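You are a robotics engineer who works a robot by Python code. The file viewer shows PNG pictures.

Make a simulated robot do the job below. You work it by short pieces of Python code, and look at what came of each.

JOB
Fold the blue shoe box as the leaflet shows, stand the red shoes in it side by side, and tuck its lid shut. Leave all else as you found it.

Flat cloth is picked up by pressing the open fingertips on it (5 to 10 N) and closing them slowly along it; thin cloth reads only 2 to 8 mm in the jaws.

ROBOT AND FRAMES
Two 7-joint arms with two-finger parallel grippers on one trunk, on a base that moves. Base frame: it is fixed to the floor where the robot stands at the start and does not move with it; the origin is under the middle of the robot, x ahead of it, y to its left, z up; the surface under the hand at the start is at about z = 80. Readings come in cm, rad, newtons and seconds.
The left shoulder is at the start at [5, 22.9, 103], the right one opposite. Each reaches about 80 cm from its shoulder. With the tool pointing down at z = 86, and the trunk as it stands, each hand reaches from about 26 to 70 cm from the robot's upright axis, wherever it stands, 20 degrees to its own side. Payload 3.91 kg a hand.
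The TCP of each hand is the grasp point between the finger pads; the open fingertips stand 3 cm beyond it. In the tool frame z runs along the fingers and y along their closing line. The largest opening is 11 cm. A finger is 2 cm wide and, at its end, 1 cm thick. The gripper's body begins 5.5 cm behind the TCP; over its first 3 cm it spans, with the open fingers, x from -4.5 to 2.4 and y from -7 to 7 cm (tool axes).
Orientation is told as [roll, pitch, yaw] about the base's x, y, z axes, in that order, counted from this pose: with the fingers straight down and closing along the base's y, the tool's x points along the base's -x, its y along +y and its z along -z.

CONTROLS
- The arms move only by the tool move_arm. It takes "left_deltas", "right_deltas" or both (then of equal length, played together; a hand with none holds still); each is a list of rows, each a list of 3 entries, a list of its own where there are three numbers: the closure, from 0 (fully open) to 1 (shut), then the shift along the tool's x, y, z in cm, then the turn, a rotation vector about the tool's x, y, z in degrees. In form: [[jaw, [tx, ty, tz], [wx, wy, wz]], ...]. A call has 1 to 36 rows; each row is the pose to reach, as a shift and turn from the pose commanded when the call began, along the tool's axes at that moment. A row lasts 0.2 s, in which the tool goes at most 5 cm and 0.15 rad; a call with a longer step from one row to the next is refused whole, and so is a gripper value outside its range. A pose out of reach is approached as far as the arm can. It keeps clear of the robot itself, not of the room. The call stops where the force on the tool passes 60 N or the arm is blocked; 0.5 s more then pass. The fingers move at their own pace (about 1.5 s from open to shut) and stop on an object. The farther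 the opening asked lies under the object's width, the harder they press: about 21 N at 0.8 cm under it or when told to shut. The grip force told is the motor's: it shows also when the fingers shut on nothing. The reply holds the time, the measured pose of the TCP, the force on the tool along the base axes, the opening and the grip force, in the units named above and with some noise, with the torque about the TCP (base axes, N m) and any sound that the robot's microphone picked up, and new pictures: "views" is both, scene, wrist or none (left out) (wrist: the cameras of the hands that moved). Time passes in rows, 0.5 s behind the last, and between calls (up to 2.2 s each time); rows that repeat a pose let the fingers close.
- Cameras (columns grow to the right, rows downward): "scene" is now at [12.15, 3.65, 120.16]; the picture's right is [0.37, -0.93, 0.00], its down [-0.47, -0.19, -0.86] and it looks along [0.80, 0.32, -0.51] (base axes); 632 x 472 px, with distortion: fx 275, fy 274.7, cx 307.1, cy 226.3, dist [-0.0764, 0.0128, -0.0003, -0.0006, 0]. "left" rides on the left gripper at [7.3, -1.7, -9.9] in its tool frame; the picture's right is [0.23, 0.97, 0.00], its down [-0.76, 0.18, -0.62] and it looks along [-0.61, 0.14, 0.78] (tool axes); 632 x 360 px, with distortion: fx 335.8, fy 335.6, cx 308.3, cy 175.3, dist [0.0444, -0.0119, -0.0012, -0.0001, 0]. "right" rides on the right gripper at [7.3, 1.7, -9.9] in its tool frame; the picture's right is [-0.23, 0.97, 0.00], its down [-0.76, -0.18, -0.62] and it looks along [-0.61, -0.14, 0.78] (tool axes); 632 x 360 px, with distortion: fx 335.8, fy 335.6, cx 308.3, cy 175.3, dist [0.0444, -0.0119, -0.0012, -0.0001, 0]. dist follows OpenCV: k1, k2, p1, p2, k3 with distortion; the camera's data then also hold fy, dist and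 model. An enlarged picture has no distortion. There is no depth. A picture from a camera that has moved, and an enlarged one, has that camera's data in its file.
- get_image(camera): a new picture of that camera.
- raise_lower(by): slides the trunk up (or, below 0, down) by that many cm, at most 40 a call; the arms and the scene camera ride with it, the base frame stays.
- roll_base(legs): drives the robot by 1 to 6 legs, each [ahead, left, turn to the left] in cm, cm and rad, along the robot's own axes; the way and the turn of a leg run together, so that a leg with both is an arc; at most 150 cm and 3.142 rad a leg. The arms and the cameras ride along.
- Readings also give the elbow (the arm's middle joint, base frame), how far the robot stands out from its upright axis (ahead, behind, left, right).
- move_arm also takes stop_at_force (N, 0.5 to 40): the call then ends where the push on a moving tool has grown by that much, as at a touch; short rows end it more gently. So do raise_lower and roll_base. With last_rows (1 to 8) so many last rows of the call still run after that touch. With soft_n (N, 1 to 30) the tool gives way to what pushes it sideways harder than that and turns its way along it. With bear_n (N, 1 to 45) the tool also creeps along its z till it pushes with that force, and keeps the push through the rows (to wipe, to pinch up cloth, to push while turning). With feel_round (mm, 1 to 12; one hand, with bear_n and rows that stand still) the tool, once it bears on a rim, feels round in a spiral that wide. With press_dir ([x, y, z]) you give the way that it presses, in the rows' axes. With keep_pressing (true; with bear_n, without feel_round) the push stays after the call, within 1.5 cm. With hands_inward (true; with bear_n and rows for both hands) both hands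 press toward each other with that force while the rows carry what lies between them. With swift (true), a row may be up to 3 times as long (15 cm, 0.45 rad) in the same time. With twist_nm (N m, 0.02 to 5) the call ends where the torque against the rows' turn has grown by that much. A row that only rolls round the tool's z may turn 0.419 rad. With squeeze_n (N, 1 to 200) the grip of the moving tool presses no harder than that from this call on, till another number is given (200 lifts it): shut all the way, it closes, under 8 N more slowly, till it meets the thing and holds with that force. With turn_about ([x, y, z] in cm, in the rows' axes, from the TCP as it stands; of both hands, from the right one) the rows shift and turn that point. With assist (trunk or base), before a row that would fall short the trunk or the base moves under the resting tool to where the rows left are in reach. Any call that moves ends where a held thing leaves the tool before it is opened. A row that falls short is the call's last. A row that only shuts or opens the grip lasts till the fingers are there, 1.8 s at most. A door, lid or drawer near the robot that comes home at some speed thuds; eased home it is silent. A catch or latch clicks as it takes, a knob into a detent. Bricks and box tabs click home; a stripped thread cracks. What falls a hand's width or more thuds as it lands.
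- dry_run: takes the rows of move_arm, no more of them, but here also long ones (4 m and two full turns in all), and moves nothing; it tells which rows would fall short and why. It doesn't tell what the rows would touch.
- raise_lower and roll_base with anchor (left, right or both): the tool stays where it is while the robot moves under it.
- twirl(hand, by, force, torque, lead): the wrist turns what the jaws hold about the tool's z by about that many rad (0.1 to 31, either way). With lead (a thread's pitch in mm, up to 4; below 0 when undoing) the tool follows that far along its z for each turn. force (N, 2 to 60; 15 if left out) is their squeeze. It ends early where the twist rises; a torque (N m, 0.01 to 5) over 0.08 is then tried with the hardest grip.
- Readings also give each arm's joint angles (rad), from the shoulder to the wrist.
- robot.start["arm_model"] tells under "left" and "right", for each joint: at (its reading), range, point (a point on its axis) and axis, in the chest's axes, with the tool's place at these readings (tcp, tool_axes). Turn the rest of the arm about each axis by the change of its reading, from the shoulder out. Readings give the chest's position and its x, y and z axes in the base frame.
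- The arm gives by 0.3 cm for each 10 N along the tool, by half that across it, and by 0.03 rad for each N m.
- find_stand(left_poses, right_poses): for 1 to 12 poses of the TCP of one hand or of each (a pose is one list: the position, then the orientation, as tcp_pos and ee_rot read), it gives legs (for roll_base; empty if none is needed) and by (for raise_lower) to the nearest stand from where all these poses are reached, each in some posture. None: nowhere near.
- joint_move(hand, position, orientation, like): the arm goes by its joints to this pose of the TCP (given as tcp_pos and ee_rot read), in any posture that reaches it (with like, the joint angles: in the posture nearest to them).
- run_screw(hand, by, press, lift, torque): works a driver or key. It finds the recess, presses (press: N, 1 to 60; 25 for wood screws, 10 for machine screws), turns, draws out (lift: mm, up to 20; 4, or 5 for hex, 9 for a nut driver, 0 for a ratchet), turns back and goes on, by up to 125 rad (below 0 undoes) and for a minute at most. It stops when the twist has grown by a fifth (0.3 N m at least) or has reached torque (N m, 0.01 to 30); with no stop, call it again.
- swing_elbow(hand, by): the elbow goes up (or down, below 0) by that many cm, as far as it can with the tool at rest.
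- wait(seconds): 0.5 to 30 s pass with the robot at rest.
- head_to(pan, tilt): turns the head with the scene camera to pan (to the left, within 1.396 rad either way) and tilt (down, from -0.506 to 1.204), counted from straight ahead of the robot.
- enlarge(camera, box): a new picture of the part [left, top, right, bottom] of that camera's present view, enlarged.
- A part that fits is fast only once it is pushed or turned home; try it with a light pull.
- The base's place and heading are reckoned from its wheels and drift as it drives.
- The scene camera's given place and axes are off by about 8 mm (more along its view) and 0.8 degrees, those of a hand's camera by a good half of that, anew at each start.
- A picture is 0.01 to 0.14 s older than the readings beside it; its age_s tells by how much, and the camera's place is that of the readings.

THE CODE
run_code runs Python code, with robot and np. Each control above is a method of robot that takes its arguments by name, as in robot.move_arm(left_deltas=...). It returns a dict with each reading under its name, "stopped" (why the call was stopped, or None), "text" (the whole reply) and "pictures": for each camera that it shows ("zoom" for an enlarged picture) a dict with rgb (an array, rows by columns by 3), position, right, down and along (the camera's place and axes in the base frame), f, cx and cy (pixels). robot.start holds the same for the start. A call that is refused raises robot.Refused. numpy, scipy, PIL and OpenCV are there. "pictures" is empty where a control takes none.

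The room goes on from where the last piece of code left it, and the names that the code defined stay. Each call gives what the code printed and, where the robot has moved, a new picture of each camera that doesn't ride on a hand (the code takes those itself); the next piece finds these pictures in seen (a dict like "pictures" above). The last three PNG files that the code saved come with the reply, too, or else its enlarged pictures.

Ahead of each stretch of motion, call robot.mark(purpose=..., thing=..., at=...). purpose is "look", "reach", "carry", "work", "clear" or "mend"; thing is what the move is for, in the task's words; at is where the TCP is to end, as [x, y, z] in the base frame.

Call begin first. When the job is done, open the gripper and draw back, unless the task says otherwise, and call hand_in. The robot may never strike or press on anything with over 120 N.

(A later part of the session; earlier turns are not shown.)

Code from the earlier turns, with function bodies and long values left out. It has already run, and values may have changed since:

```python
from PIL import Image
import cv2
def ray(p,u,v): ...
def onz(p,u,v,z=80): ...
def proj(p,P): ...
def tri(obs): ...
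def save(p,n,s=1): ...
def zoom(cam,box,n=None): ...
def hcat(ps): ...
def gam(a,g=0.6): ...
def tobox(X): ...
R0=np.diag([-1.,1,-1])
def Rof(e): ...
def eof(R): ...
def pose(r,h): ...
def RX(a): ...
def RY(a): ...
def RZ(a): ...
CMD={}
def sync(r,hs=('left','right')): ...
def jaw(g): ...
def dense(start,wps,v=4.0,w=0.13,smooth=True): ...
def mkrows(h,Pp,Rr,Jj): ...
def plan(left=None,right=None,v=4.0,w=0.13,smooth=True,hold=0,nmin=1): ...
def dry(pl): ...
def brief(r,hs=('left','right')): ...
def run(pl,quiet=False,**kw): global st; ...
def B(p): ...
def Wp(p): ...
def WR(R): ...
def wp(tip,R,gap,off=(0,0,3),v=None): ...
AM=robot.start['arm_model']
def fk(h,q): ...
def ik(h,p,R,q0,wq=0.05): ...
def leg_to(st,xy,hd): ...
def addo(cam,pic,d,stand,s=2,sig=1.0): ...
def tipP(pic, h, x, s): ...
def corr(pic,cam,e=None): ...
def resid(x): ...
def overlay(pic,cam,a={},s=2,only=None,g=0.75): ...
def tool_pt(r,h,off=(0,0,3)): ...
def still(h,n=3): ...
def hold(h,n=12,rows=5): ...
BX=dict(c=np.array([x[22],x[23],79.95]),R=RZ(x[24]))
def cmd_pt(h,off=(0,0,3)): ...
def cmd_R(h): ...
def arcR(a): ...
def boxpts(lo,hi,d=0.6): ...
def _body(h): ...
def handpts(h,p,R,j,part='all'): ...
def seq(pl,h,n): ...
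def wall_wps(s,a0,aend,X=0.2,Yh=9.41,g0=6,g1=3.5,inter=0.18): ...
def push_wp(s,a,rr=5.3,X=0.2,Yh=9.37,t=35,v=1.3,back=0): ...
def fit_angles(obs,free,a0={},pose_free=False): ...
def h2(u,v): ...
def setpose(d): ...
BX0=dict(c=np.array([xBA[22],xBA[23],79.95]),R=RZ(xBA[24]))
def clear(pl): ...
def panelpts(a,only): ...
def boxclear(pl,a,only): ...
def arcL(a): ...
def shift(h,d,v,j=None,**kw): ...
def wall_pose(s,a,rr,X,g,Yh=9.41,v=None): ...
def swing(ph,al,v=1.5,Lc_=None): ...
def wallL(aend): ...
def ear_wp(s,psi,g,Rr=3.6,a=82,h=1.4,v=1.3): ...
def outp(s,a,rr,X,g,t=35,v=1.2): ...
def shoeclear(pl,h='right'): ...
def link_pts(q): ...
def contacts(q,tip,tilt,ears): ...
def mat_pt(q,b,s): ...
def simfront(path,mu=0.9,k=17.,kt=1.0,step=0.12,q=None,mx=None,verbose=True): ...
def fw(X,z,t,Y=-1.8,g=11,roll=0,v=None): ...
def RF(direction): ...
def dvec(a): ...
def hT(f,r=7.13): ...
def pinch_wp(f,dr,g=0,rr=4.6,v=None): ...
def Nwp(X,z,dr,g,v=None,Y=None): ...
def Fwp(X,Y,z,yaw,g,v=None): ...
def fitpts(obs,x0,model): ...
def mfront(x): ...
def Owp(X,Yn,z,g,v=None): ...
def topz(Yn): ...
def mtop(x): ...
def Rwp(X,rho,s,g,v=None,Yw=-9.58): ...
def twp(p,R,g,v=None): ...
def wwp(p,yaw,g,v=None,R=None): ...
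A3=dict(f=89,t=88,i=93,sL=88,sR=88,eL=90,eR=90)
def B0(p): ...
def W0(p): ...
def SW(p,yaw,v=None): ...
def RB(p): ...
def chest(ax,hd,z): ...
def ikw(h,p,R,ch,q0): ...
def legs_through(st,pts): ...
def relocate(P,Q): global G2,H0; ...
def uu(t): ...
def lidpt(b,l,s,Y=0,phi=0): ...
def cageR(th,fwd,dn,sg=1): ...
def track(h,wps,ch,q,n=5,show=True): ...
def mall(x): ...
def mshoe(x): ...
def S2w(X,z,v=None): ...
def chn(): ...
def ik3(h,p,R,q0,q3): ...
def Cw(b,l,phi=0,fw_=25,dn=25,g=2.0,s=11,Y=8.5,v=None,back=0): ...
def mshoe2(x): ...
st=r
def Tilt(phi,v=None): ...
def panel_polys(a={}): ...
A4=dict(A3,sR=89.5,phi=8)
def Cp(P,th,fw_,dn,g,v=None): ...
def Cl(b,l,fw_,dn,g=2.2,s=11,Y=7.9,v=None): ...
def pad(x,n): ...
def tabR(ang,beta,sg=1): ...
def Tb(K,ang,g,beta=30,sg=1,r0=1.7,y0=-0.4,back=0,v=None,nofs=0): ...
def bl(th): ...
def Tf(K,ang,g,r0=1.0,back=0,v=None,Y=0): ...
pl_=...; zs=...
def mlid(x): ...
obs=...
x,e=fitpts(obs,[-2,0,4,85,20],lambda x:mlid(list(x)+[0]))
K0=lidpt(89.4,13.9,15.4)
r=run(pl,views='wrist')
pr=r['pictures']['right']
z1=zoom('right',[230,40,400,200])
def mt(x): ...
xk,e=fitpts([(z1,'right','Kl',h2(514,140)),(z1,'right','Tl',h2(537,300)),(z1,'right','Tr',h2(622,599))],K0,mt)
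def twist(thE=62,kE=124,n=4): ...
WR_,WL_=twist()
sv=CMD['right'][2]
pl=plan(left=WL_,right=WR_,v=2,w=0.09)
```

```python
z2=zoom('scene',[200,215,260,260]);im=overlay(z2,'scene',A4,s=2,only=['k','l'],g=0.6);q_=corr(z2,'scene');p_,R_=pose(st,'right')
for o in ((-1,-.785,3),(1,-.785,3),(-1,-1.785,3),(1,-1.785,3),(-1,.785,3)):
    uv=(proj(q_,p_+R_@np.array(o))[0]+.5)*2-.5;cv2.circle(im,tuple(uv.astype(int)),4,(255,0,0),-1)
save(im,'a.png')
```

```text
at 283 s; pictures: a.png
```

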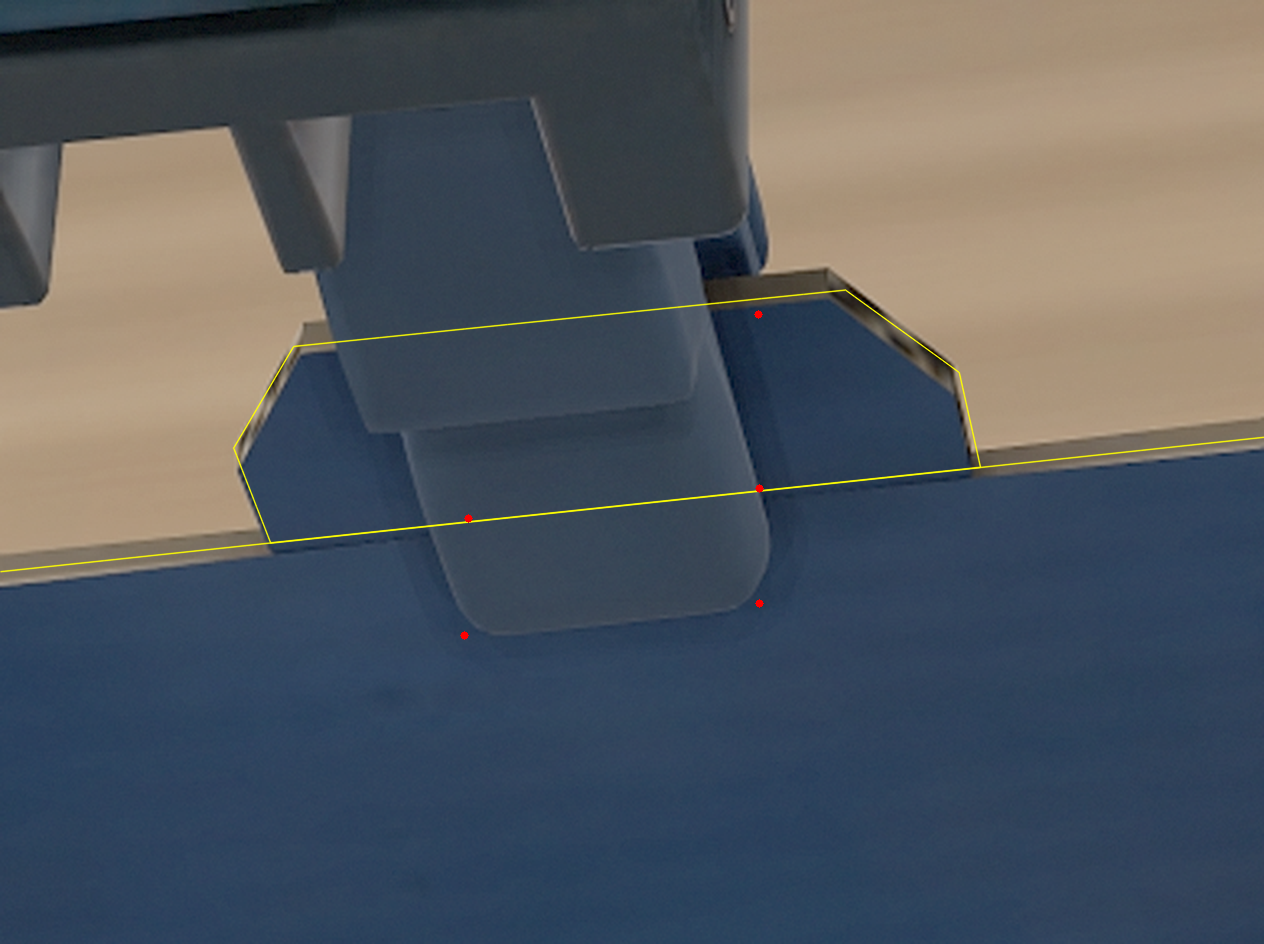

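```python
robot.mark(purpose='work',thing='tuck tab of the blue shoe box',at=WR_[-1][0].tolist())
r=run(shift('right',(0,0,0),1,j=1.0,hold=1))
WR_,WL_=twist(61,123)
pl=plan(left=WL_,right=WR_,v=2,w=0.08);dry(pl)
r=run(pl,views='wrist');print(B0(r['right_elbow']),B0(r['left_elbow']),r['right_moment'])
A4.update(b=49,l=12,k=123)
zs=zoom('scene',[120,170,340,400]);pr=r['pictures']['right'];pl_=r['pictures']['left']
save(overlay(zs,'scene',A4,s=2),'a.png');save(overlay(pl_,'left',A4,s=2),'b.png');save(overlay(pr,'right',A4,s=2),'c.png')
```

```text
right: box [ 3.47 -0.07 26.39] rot [ 14.21   0.   -89.94] F [0.66 0.67 0.9 ] gap 0.21 grip 21.2 q [ 1.77 -0.11 -1.44  1.4  -1.63  1.66 -0.24]
t 283.7 stopped: None ["right joints allow a turn about the tool's z of: [3.142, -2.618]", 'stops so far: 1']
18 rows: every row is in reach
left: box [17.63  9.77 16.27] rot [-39.42 -49.56 -23.13] F [-1.31 -0.1   1.  ] gap 3.81 grip 0.6 q [ 1.1   1.13 -1.2   1.6   2.2  -0.75 -0.51]
right: box [16.29 -0.01 19.21] rot [ 94.19   0.4  -90.34] F [ 2.48  0.79 -0.1 ] gap 0.21 grip 21.1 q [ 1.79 -0.41 -2.39  1.38 -2.87  1.44  0.83]
t 287.7 stopped: None ["left joints allow a turn about the tool's z of: [2.618, -3.84]", "right joints allow a turn about the tool's z of: [2.094, -3.84]", 'stops so far: 1']
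[-15.37 -22.58  38.41] [-17.15  38.29  27.83] [0.11, 0.08, -0.05]
at 288 s; pictures: scene, a.png, b.png, c.png
```

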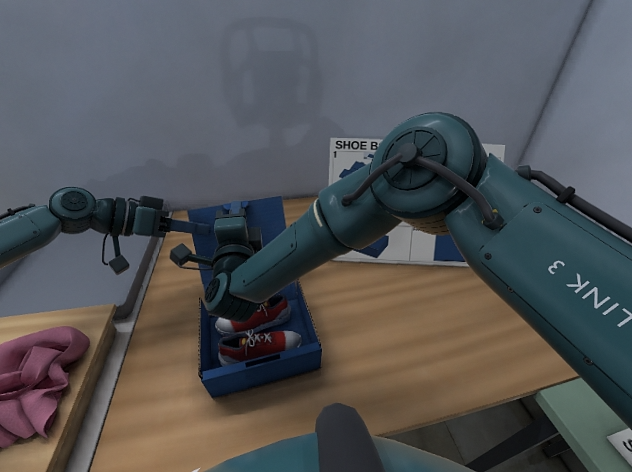

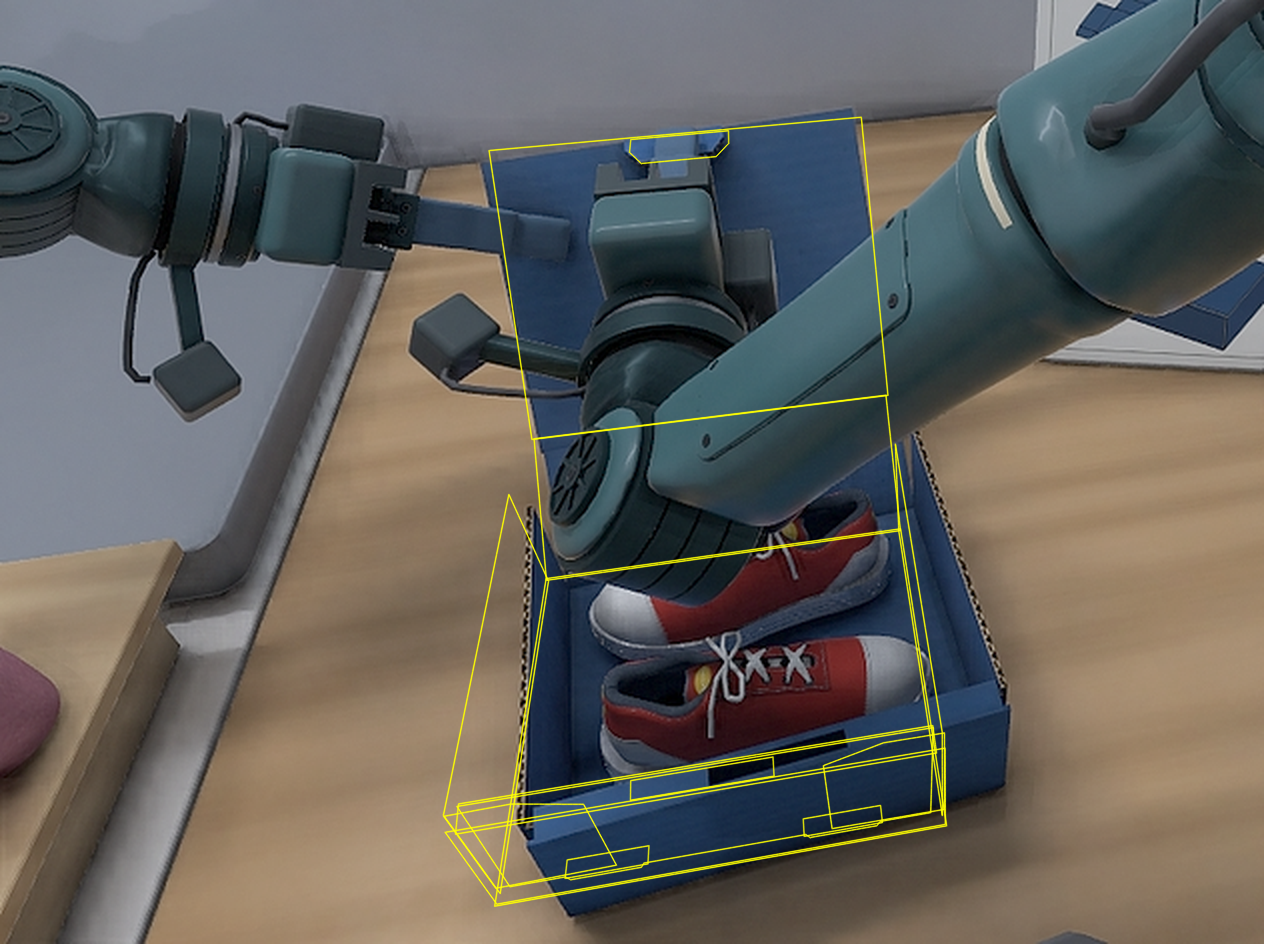

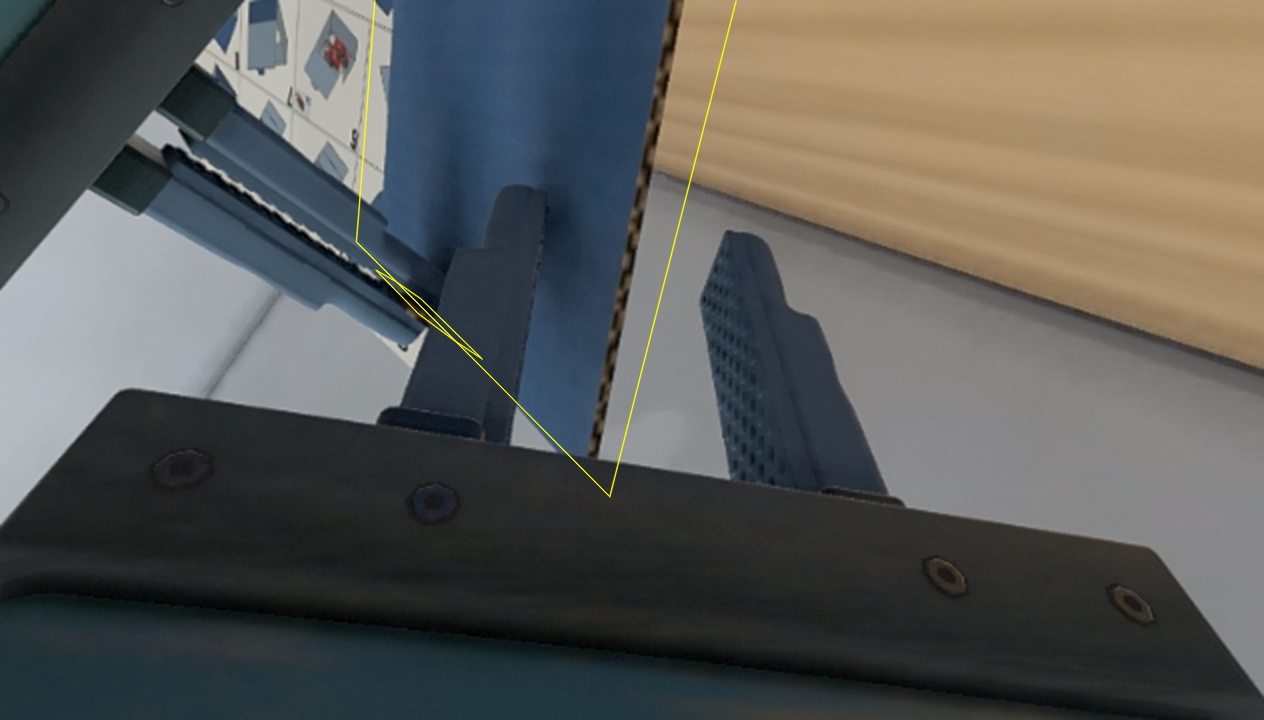

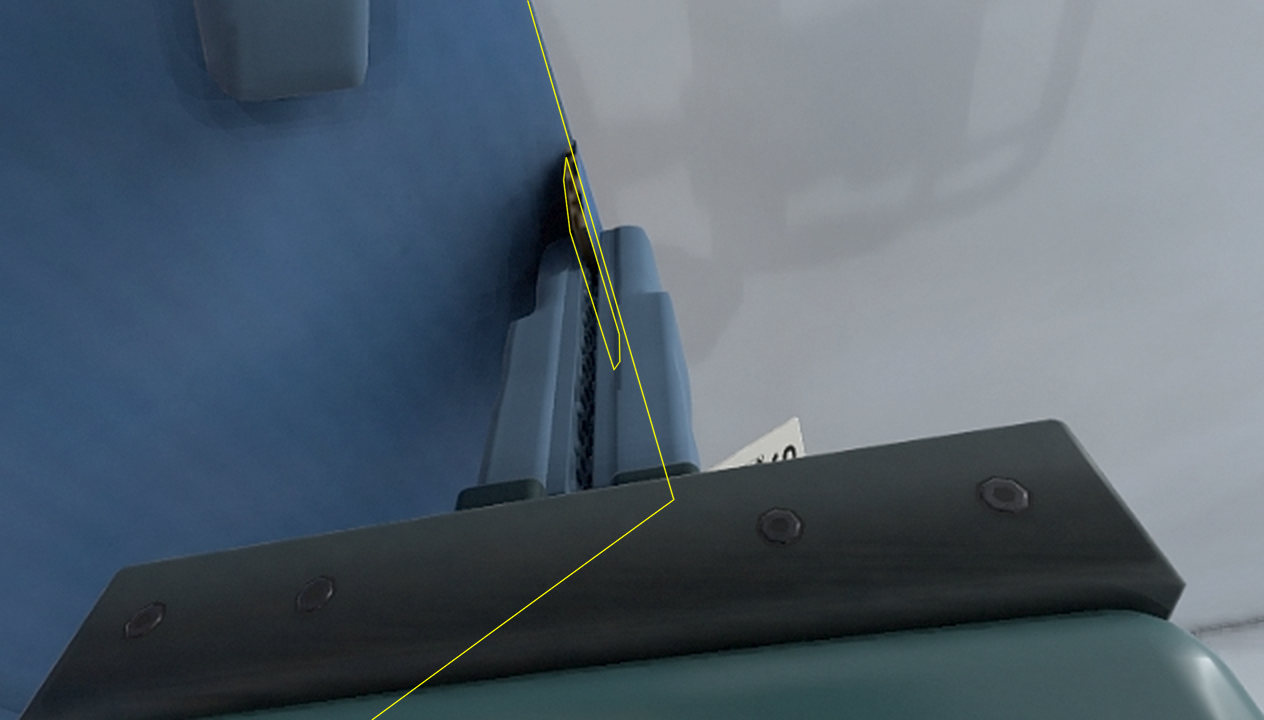

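```python
sync(st);CMD['left'][2]=jaw(3.8);CMD['right'][2]=jaw(0.2)
pR=B(CMD['right'][0]);RR=cmd_R('right')
robot.mark(purpose='clear',thing='tuck tab of the blue shoe box',at=Wp((-8,-3,21)).tolist())
r=run(plan(right=[twp(pR+[-0.1,0,0.1],RR,1.2,v=0.1)],v=0.1,hold=1))
WR_=[twp(pR+[-1.0,0,1.1],RF(0),2.8,v=0.8),twp(pR+[-6,-0.5,2],RF(12),3.5,v=2),twp((-4,-2.5,22),RY(-52)@RZ(-60)@R0,6),twp((-13,-3,17),RY(-48)@RZ(-20)@R0,9)]
pl=plan(right=WR_,v=3,w=0.11);dry(pl);clear(pl);boxclear(pl,A3,['sL','sR','f','t'])
```

```text
right: box [16.2  -0.14 19.24] rot [ 94.08   0.4  -90.46] F [ 0.12 -0.49  0.1 ] gap 1.2 grip 0.0 q [ 1.8  -0.4  -2.38  1.39 -2.87  1.44  0.83]
t 289.0 stopped: None ["right joints allow a turn about the tool's z of: [2.094, -3.84]", 'stops so far: 1']
17 rows: right hand would fall short: row 14, 15, 16, 17 (row 14: the arm would meet the robot's body; short by 1.8 cm and 0.122 rad; no clear posture reaches the last pose from here; it does with the base -7.1 cm ahead and 7.1 to the left; it does with the tool turned by [-0.035, 0.489, -0.175] rad about the base axes; with assist the robot looks for a place from which the rows are in reach)
hand-hand [ 4.1  4.8  5.   6.3  8.1 10.1 11.7 13.2 14.4 15.5 16.5 17.5 18.5 19.6 20.4 21.3 22. ] 
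lowest L,R [12.81 12.9 ] left to neighbour 6.3
right to ['sL', 'sR', 'f', 't'] [ 7.3  8.5 10.2 11.9 12.2 12.2 11.9 11.9 11.4 10.5  9.8  9.2  8.7  8.3  7.9  7.5  7.3]
at 289 s; pictures: scene
```

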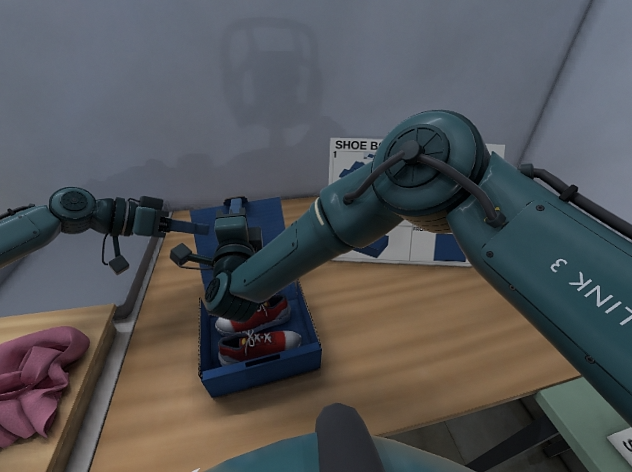

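```python
zs=zoom('scene',[170,180,350,405]);pr=robot.get_image(camera='right')['pictures']['right'];pl_=robot.get_image(camera='left')['pictures']['left']
save(gam(zs['rgb'],0.7),'a.png',2);save(gam(pr['rgb'],0.7),'b.png',2);save(gam(pl_['rgb'],0.7),'c.png',2)
```

```text
at 289 s; pictures: a.png, b.png, c.png
```

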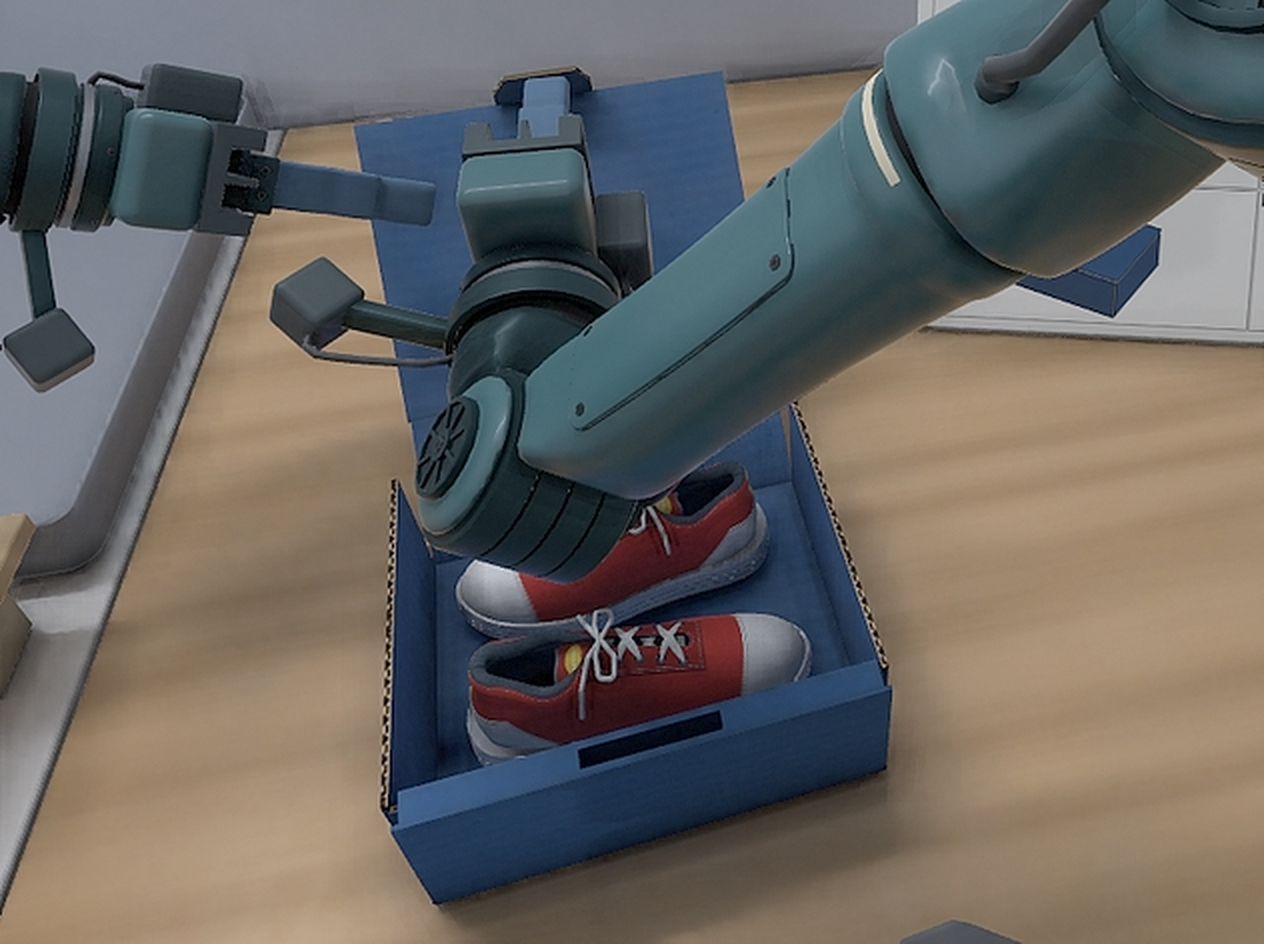

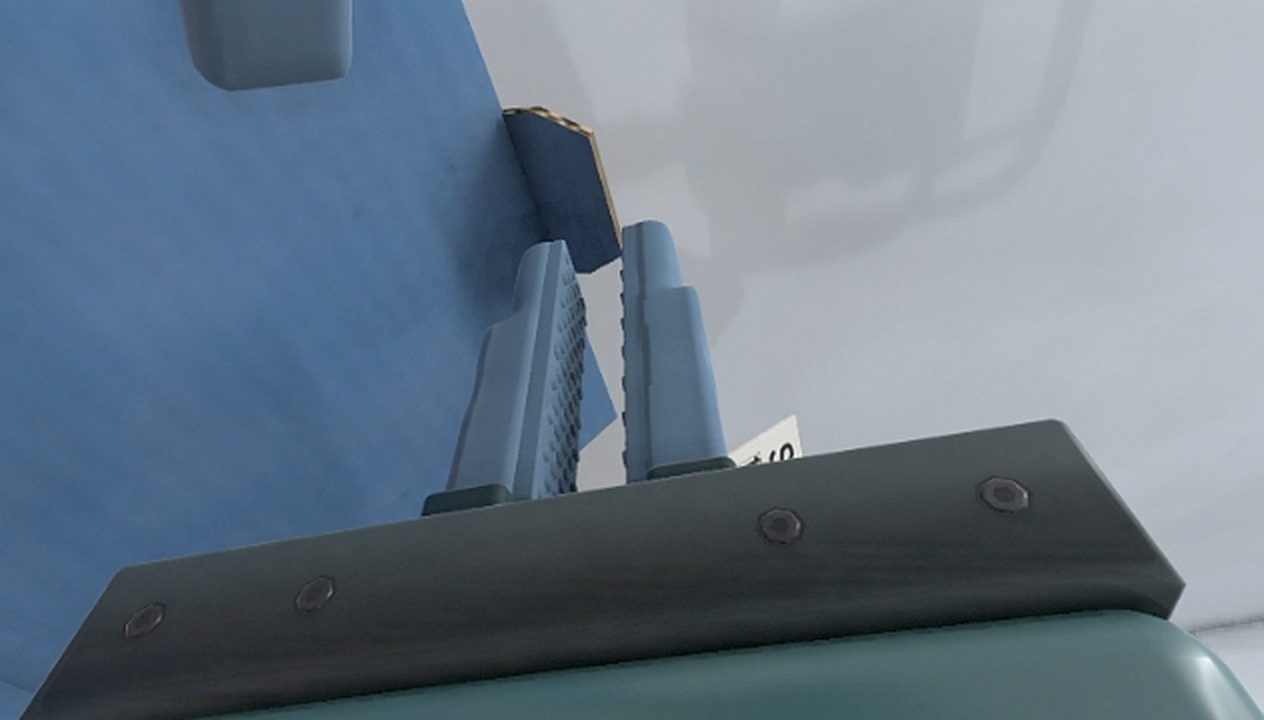

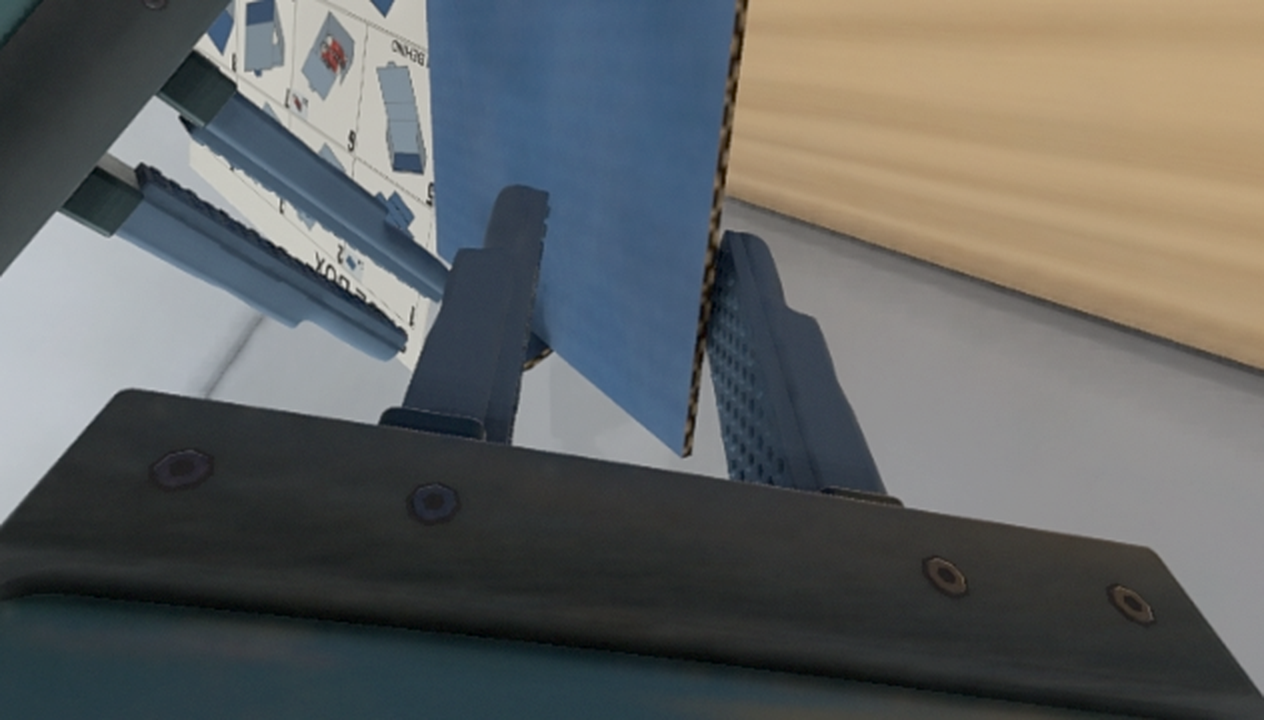

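```python
obs=[(zs,'scene',k,h2(*uv)) for k,uv in dict(bl=(437,903),br=(887,768),tl=(392,833),tr=(891,688),il=(398,792),ir=(877,660),s1=(580,768),s2=(579,749),s3=(721,728),s4=(721,711),wl=(395,481),wr=(794,404),Llm=(355,126),Lrm=(724,71),hl=(409,421),Tlm=(520,74),Trm=(576,69)).items()]
obs+=[(pr,'right',k,h2(*uv)) for k,uv in dict(Klm=(505,112),Tlm=(594,134),Lri=(617,419)).items()]+[(pl_,'left','Lli',h2(683,456))]
x,e=fitpts(obs,[0,-1,7,45,10,65],mlid);print(x,e)
setpose(x[:3]);A4.update(b=x[3],l=x[4],k=x[5]);sync(st);CMD['left'][2]=jaw(3.8);CMD['right'][2]=jaw(1.2);brief(st)
x_,y_,h_=st['robot x, y, heading'];print('robot',B([x_,y_,80]),'box in BX0',B0(BX['c']),np.degrees(np.arctan2(*(BX0['R'].T@BX['R'])[[1,0],0])))
pR=B(CMD['right'][0]);RR=cmd_R('right')
def Blk(X,Y,z,pitch,g=11,v=None): return wp((X,Y,z),RY(-pitch)@R0,g,off=(-1,0,3),v=v)   # the tips' front edge
for Y,pitch in ((1.5,20),(-1,20),(1.5,12),(-3,20)):
    W_=[twp(pR+[-6,-0.5,3],RF(15),3.5,v=2),twp((-2,-1,22),RY(-42)@RZ(-60)@R0,6),Blk(-10,Y,11,pitch+5,10),Blk(-8.1,Y,4.5,pitch)]
    print(Y,pitch,end=' ');dry(plan(right=W_,v=3,w=0.11))
```

```text
[ 0.23 -2.09  6.31 49.38  2.04 60.35] [-1.   0.5 -0.1  1.3 -0.7 -1.3  1.3  1.   0.5  0.4  0.   1.2 -0.1  0.4 -0.8  0.1  1.6  0.4 -0.2 -0.5  2.4 -1.5  0.1 -5.2  1.5 -1.4  0.4 -0.8  0.4  0.2 -7.4
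  0.7  1.9 -2.  -2.8  1.9 -2.4  0.  -0.7  1.2 -1.7  3.8]
box at [65.99  8.11 79.95] -7.002036945704362
left: box [18.59  9.91 16.22] rot [-39.08 -49.45 -29.5 ] F [0.67 0.28 0.3 ] gap 3.75 grip 0.0 q [ 1.1   1.13 -1.2   1.6   2.19 -0.75 -0.51]
right: box [16.09  0.18 19.24] rot [ 94.08   0.4  -96.76] F [ 0.06 -0.5   0.1 ] gap 1.2 grip 0.0 q [ 1.8  -0.4  -2.38  1.39 -2.87  1.44  0.83]
t 289.0 stopped: None ["right joints allow a turn about the tool's z of: [2.094, -3.84]", 'stops so far: 1']
robot [-40.71   0.94   0.05] box in BX0 [-4.5  -4.81  0.  ] 4.993886118643191
1.5 20 23 rows: every row is in reach
-1 20 23 rows: every row is in reach
1.5 12 23 rows: every row is in reach
-3 20 23 rows: every row is in reach
at 289 s; pictures: scene
```

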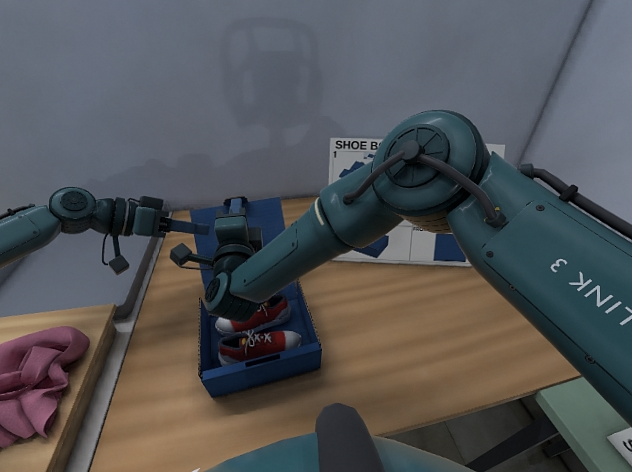

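```python
W_=[twp(pR+[-6,-0.3,3],RF(15),3.5,v=2),twp((-2,0,22),RY(-42)@RZ(-60)@R0,6),Blk(-10.2,1,11,25,10),Blk(-9.0,1,6,21,11,v=1.6),Blk(-8.3,1,4.6,20,11,v=0.8)]
pl=plan(right=W_,v=3,w=0.11);dry(pl);clear(pl);boxclear(pl,A4,['sL','sR','f','t']);boxclear(pl,A4,['l','k'])
robot.mark(purpose='reach',thing='front wall of the blue shoe box',at=pl['right'][1][0].tolist())
r=run(pl,views='wrist');print(tool_pt(r,'right',(-1,0,3)))
zs=zoom('scene',[120,170,360,405]);pr=r['pictures']['right']
save(overlay(zs,'scene',A4,s=2),'a.png');save(overlay(pr,'right',A4,s=2),'c.png')
```

```text
26 rows: every row is in reach
hand-hand [ 5.3  5.8  6.9  8.3  9.8 10.7 11.6 12.5 13.2 13.9 14.5 15.2 16.1 16.9 17.7 18.8 19.9 20.4 21.  21.6 22.1 22.2 22.  21.9 21.8 21.6] 
lowest L,R [12.76  3.92] left to neighbour 6.2
right to ['sL', 'sR', 'f', 't'] [ 8.4 11.1 13.  13.4 13.7 13.3 13.1 12.8 12.1 11.1 10.3  9.6  8.9  8.4  7.9  7.3  6.9  6.4  5.8  5.   4.1  2.6  1.4  1.   0.7  0.4]
right to ['l', 'k'] [ 4.1  6.   7.7  9.1 10.6 12.1 13.7 15.2 16.6 17.4 18.2 19.  19.8 20.4 20.9 21.4 21.9 22.3 22.8 23.2 23.4 22.8 22.2 21.7 21.3 21. ]
right: box [-10.36   0.81   7.13] rot [ -0.11 -20.23   0.41] F [ 0.35  0.45 -0.3 ] gap 10.99 grip 0.1 q [ 1.95 -0.21 -2.1   2.03 -1.87  1.   -1.09]
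t 294.7 stopped: None ["right joints allow a turn about the tool's z of: [4.887, -1.92]", 'stops so far: 1']
[-8.39  0.82  4.66]
at 295 s; pictures: scene, a.png, c.png
```

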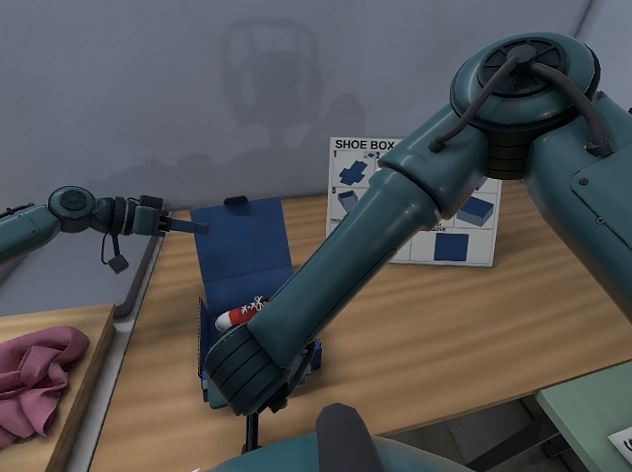

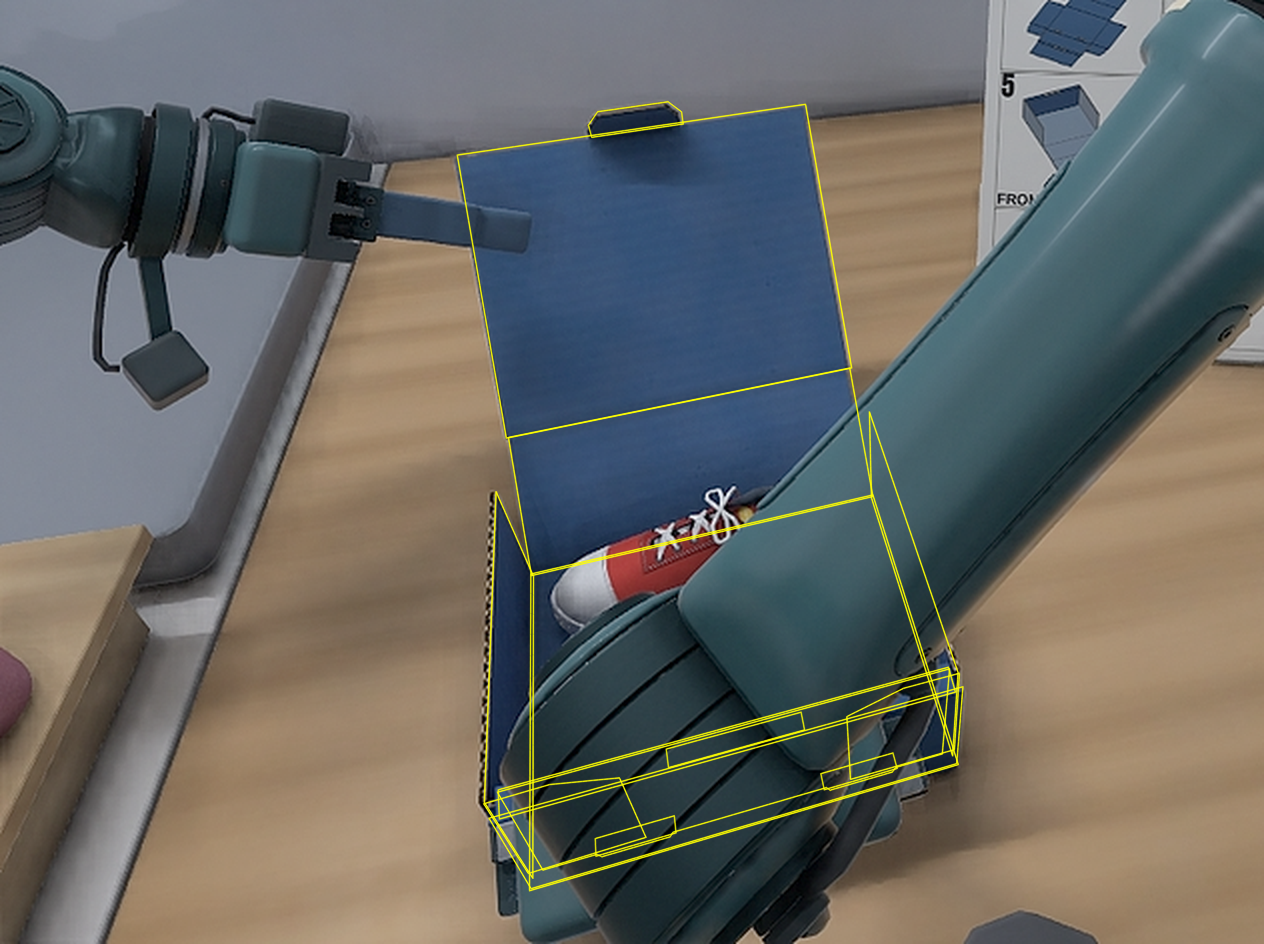

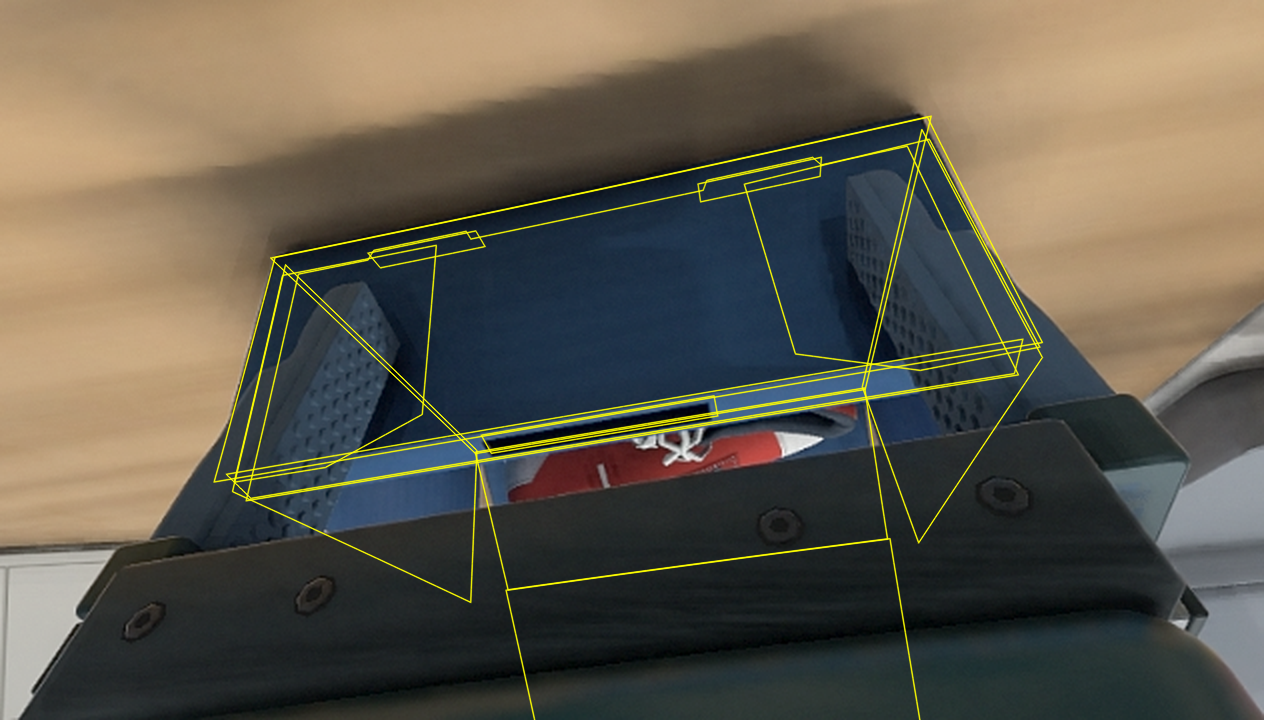

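```python
ps=robot.get_image(camera='scene')['pictures']['scene']
pL=robot.get_image(camera='left')['pictures']['left']
pR=robot.get_image(camera='right')['pictures']['right']
Image.fromarray(overlay(ps,'scene',A4,s=2)).save('s.png')
Image.fromarray(overlay(pL,'left',A4,s=2)).save('l.png')
Image.fromarray(overlay(pR,'right',A4,s=2)).save('r.png')
brief(st)
```

```text
left: box [18.59  9.92 16.24] rot [-39.08 -49.45 -29.5 ] F [ 0.36 -0.46 -0.6 ] gap 3.75 grip 0.1 q [ 1.1   1.13 -1.2   1.6   2.19 -0.75 -0.5 ]
right: box [-10.36   0.81   7.13] rot [ -0.11 -20.23   0.41] F [ 0.35  0.45 -0.3 ] gap 10.99 grip 0.1 q [ 1.95 -0.21 -2.1   2.03 -1.87  1.   -1.09]
t 294.7 stopped: None ["right joints allow a turn about the tool's z of: [4.887, -1.92]", 'stops so far: 1']
at 295 s; pictures: s.png, l.png, r.png
```

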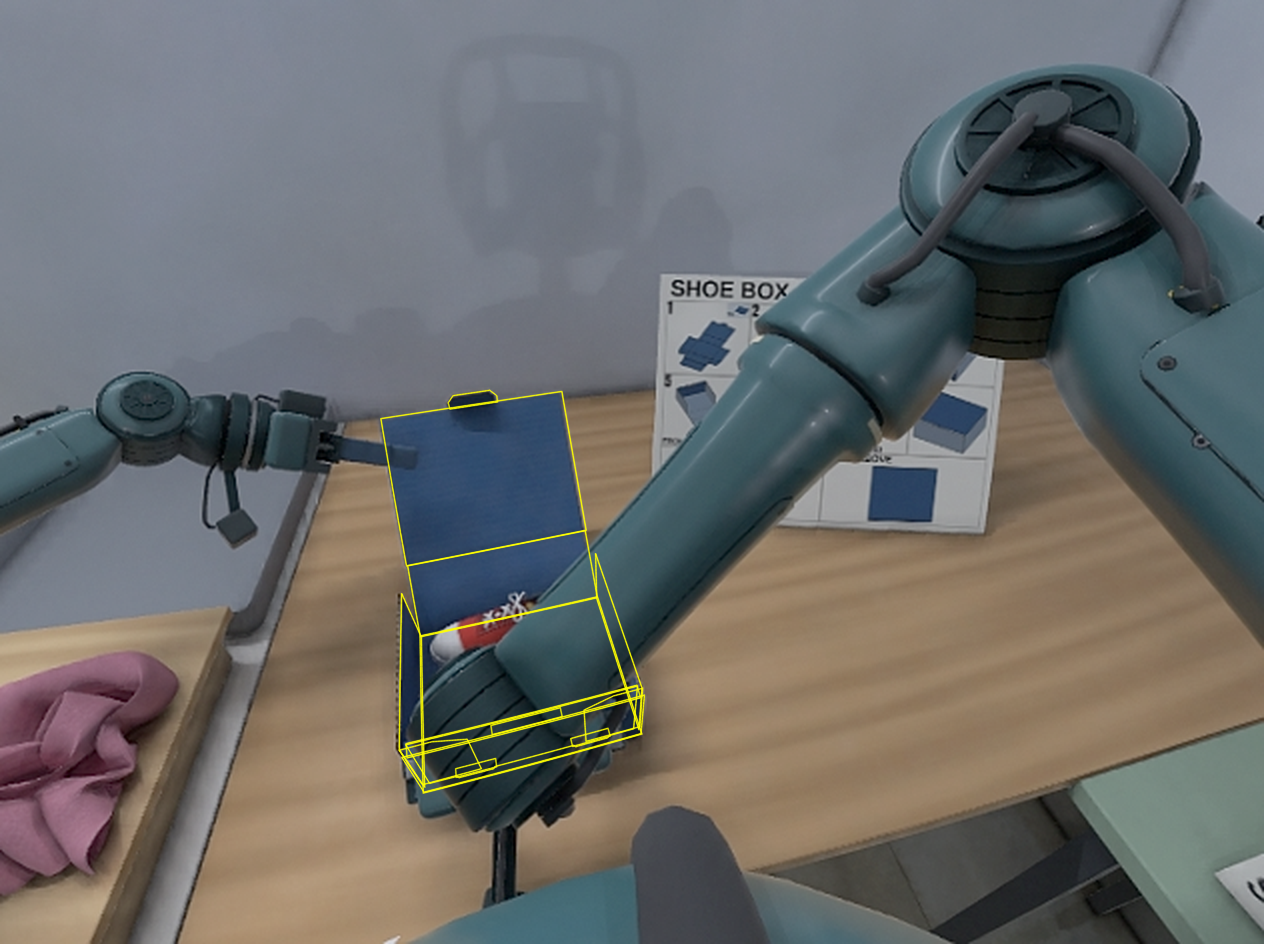

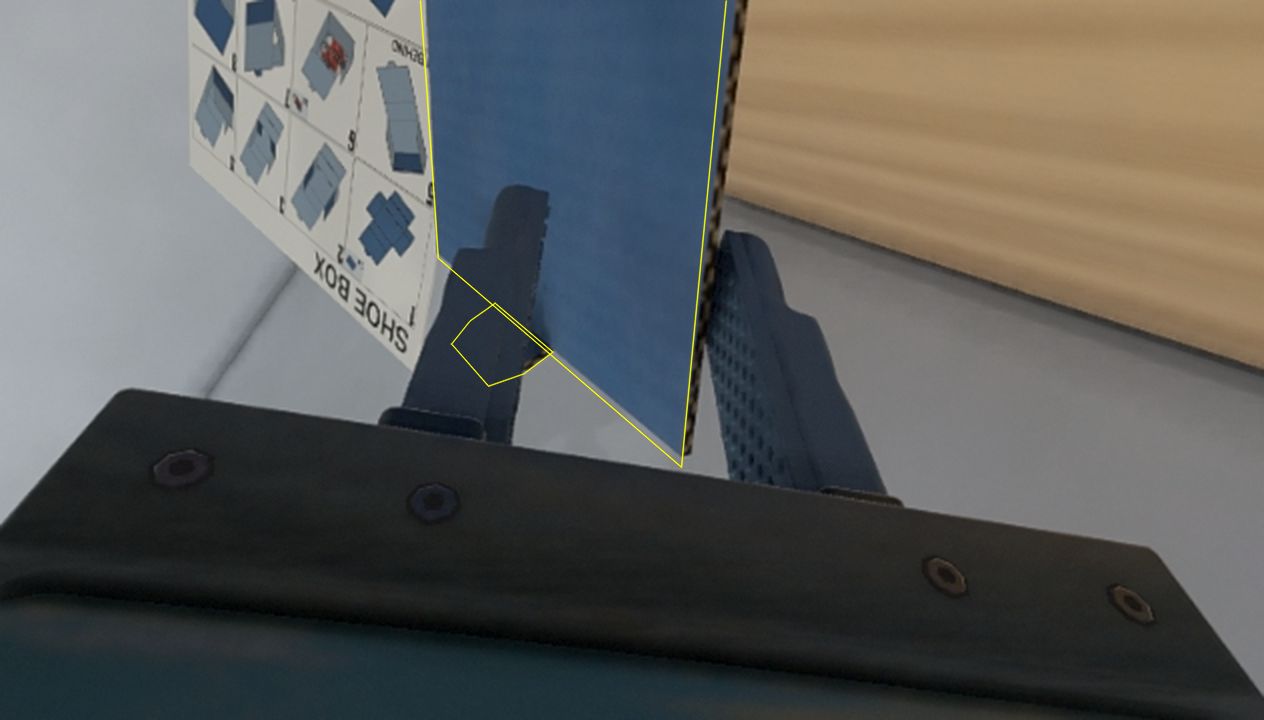

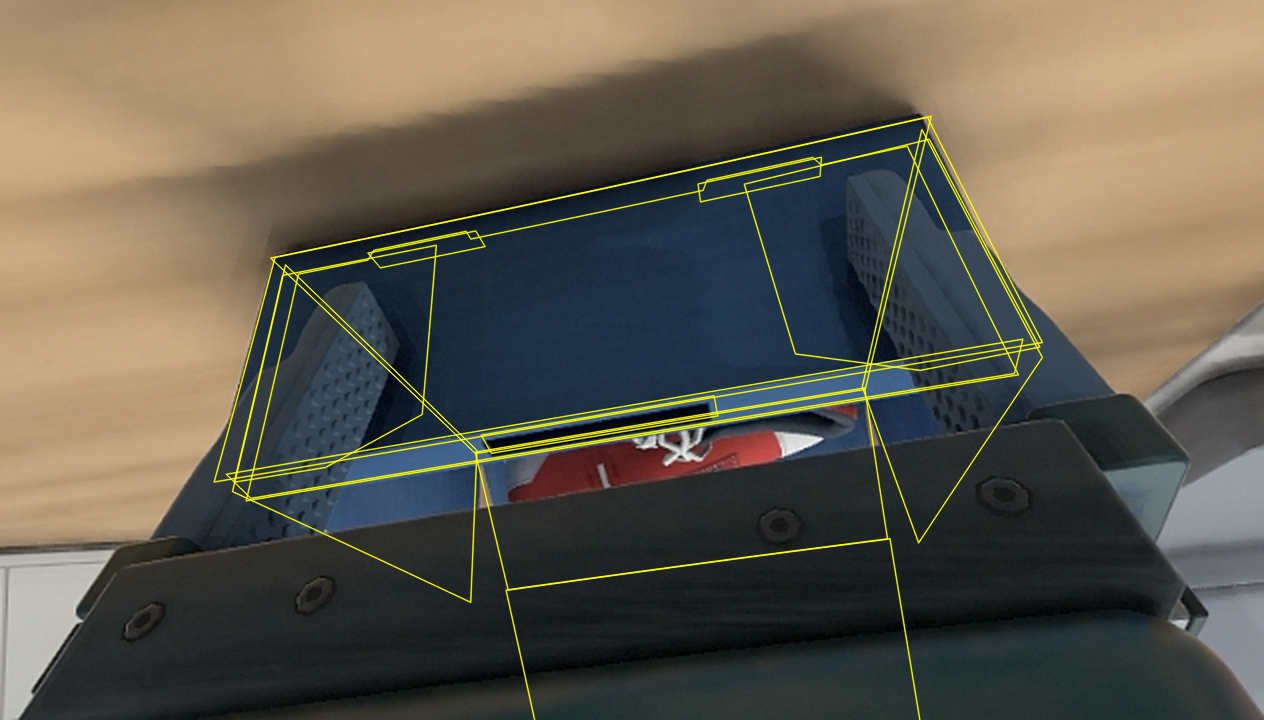

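```python
PADX,PADZ=np.meshgrid(np.linspace(-1,1,9),np.linspace(-2,3,101))
def Lp(b,l,fw_,dn,g,s=11,Yt=7.4,v=None,deep=0.0,show=False):
    """outer pad of the left hand just on the lid's outer face; tip at Y=Yt"""
    th=b+l;R=cageR(th,fw_,dn,-1);n=uu(th-90)   # outer normal
    P=lidpt(b,l,s,Yt);off=np.array([0,g/2,3.])
    pts=(np.c_[PADX.ravel(),np.full(PADX.size,g/2),PADZ.ravel()]-off)@R.T+P
    ok=pts[:,1]<=9.5;d=((pts[ok]-P)@n);i=d.argmin()
    P=P+n*(0.125-d[i]-deep)
    if show: print('th',th,'contact tool x,z',PADX.ravel()[ok][i],PADZ.ravel()[ok][i].round(2),'tip',P.round(2))
    return wp(P,R,g,off=off,v=v)
tipL=tool_pt(st,'left',(0,1.875,3));print('tip now',tipL, 'rel', (tipL-lidpt(49.4,2,0))@uu(51.4),(tipL-lidpt(49.4,2,0))@uu(51.4-90))
print(cmd_R('left').round(2)); print(cageR(51.4,20,30,-1).round(2))
x=Lp(49.4,2,20,30,3.8,Yt=tipL[1],show=True);print(B(x[0]))
WL=[Lp(60,8,20,30,4.2,11,7.9,show=True),Lp(75,17,18,30,4.6,11,7.7,show=True),Lp(89,27,12,32,5,11,7.5,show=True),Lp(90,45,6,36,5.5,11,7.4,show=True),Lp(90,60,2,41,6,11,7.4,show=True),Lp(87,73,0,45,6,11,7.4,show=True),Lp(82,86,0,45,6,11,7.4,show=True),Lp(90,90,0,45,6,11,7.4,show=True)]
q=track('left',[CMD['left']]+WL,chn(),st['left_joint angles'])
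print(AM['left']['range'])
pl=plan(left=WL,v=5);dry(pl)
```

```text
tip now [20.7   8.22 13.96] rel 11.399308329125002 1.138357438651411
[[-0.57  0.8   0.2 ]
 [ 0.32  0.44 -0.84]
 [-0.76 -0.41 -0.5 ]]
[[-0.7   0.65  0.3 ]
 [ 0.17  0.56 -0.81]
 [-0.69 -0.52 -0.5 ]]
th 51.4 contact tool x,z 1.0 1.65 tip [20.32  8.22 13.75]
[18.2   9.61 16.23]
th 68 contact tool x,z -0.5 0.85 tip [16.66  7.9  16.36]
th 92 contact tool x,z -1.0 0.25 tip [10.07  7.7  18.31]
th 116 contact tool x,z -1.0 3.0 tip [ 3.33  7.5  17.51]
th 135 contact tool x,z -1.0 3.0 tip [ 0.32  7.4  15.55]
th 150 contact tool x,z -1.0 3.0 tip [-1.49  7.4  13.33]
th 160 contact tool x,z -1.0 3.0 tip [-1.98  7.4  11.57]
th 168 contact tool x,z -1.0 3.0 tip [-1.81  7.4   9.98]
th 180 contact tool x,z -1.0 3.0 tip [-3.13  7.4   7.67]
   [ 1.15  1.28 -1.26  1.9   1.97 -0.57 -0.25] 0.0 [-20.  41.  30.] [ 2. 21. 28.]
   [ 1.11  1.43 -1.24  2.16  1.9  -0.51 -0.56] 0.0 [-24.  43.  32.] [-5. 20. 29.]
   [ 1.04  1.56 -1.27  2.33  1.97 -0.49 -1.2 ] 0.0 [-28.  44.  33.] [-10.  21.  28.]
   [ 1.01  1.57 -1.29  2.33  2.   -0.55 -1.72] 0.0 [-28.  44.  33.] [-10.  21.  27.]
   [ 0.99  1.54 -1.31  2.32  1.92 -0.63 -1.97] 0.0 [-27.  44.  33.] [-10.  21.  26.]
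   [ 0.99  1.5  -1.32  2.3   1.84 -0.69 -2.07] 0.0 [-26.  44.  32.] [-9. 20. 25.]
   [ 0.96  1.48 -1.34  2.26  1.82 -0.67 -2.2 ] 0.0 [-26.  44.  31.] [-9. 20. 23.]
   [ 0.91  1.46 -1.38  2.26  1.77 -0.6  -2.37] 0.0 [-26.  44.  31.] [-10.  20.  21.]
[[-1.15192, 2.96706], [-0.40143, 2.56563], [-2.56563, 2.56563], [0.03491, 2.51327], [-2.86234, 2.86234], [-2.00713, 2.00713], [-3.00197, 3.00197]]
19 rows: every row is in reach
at 295 s; pictures: scene
```

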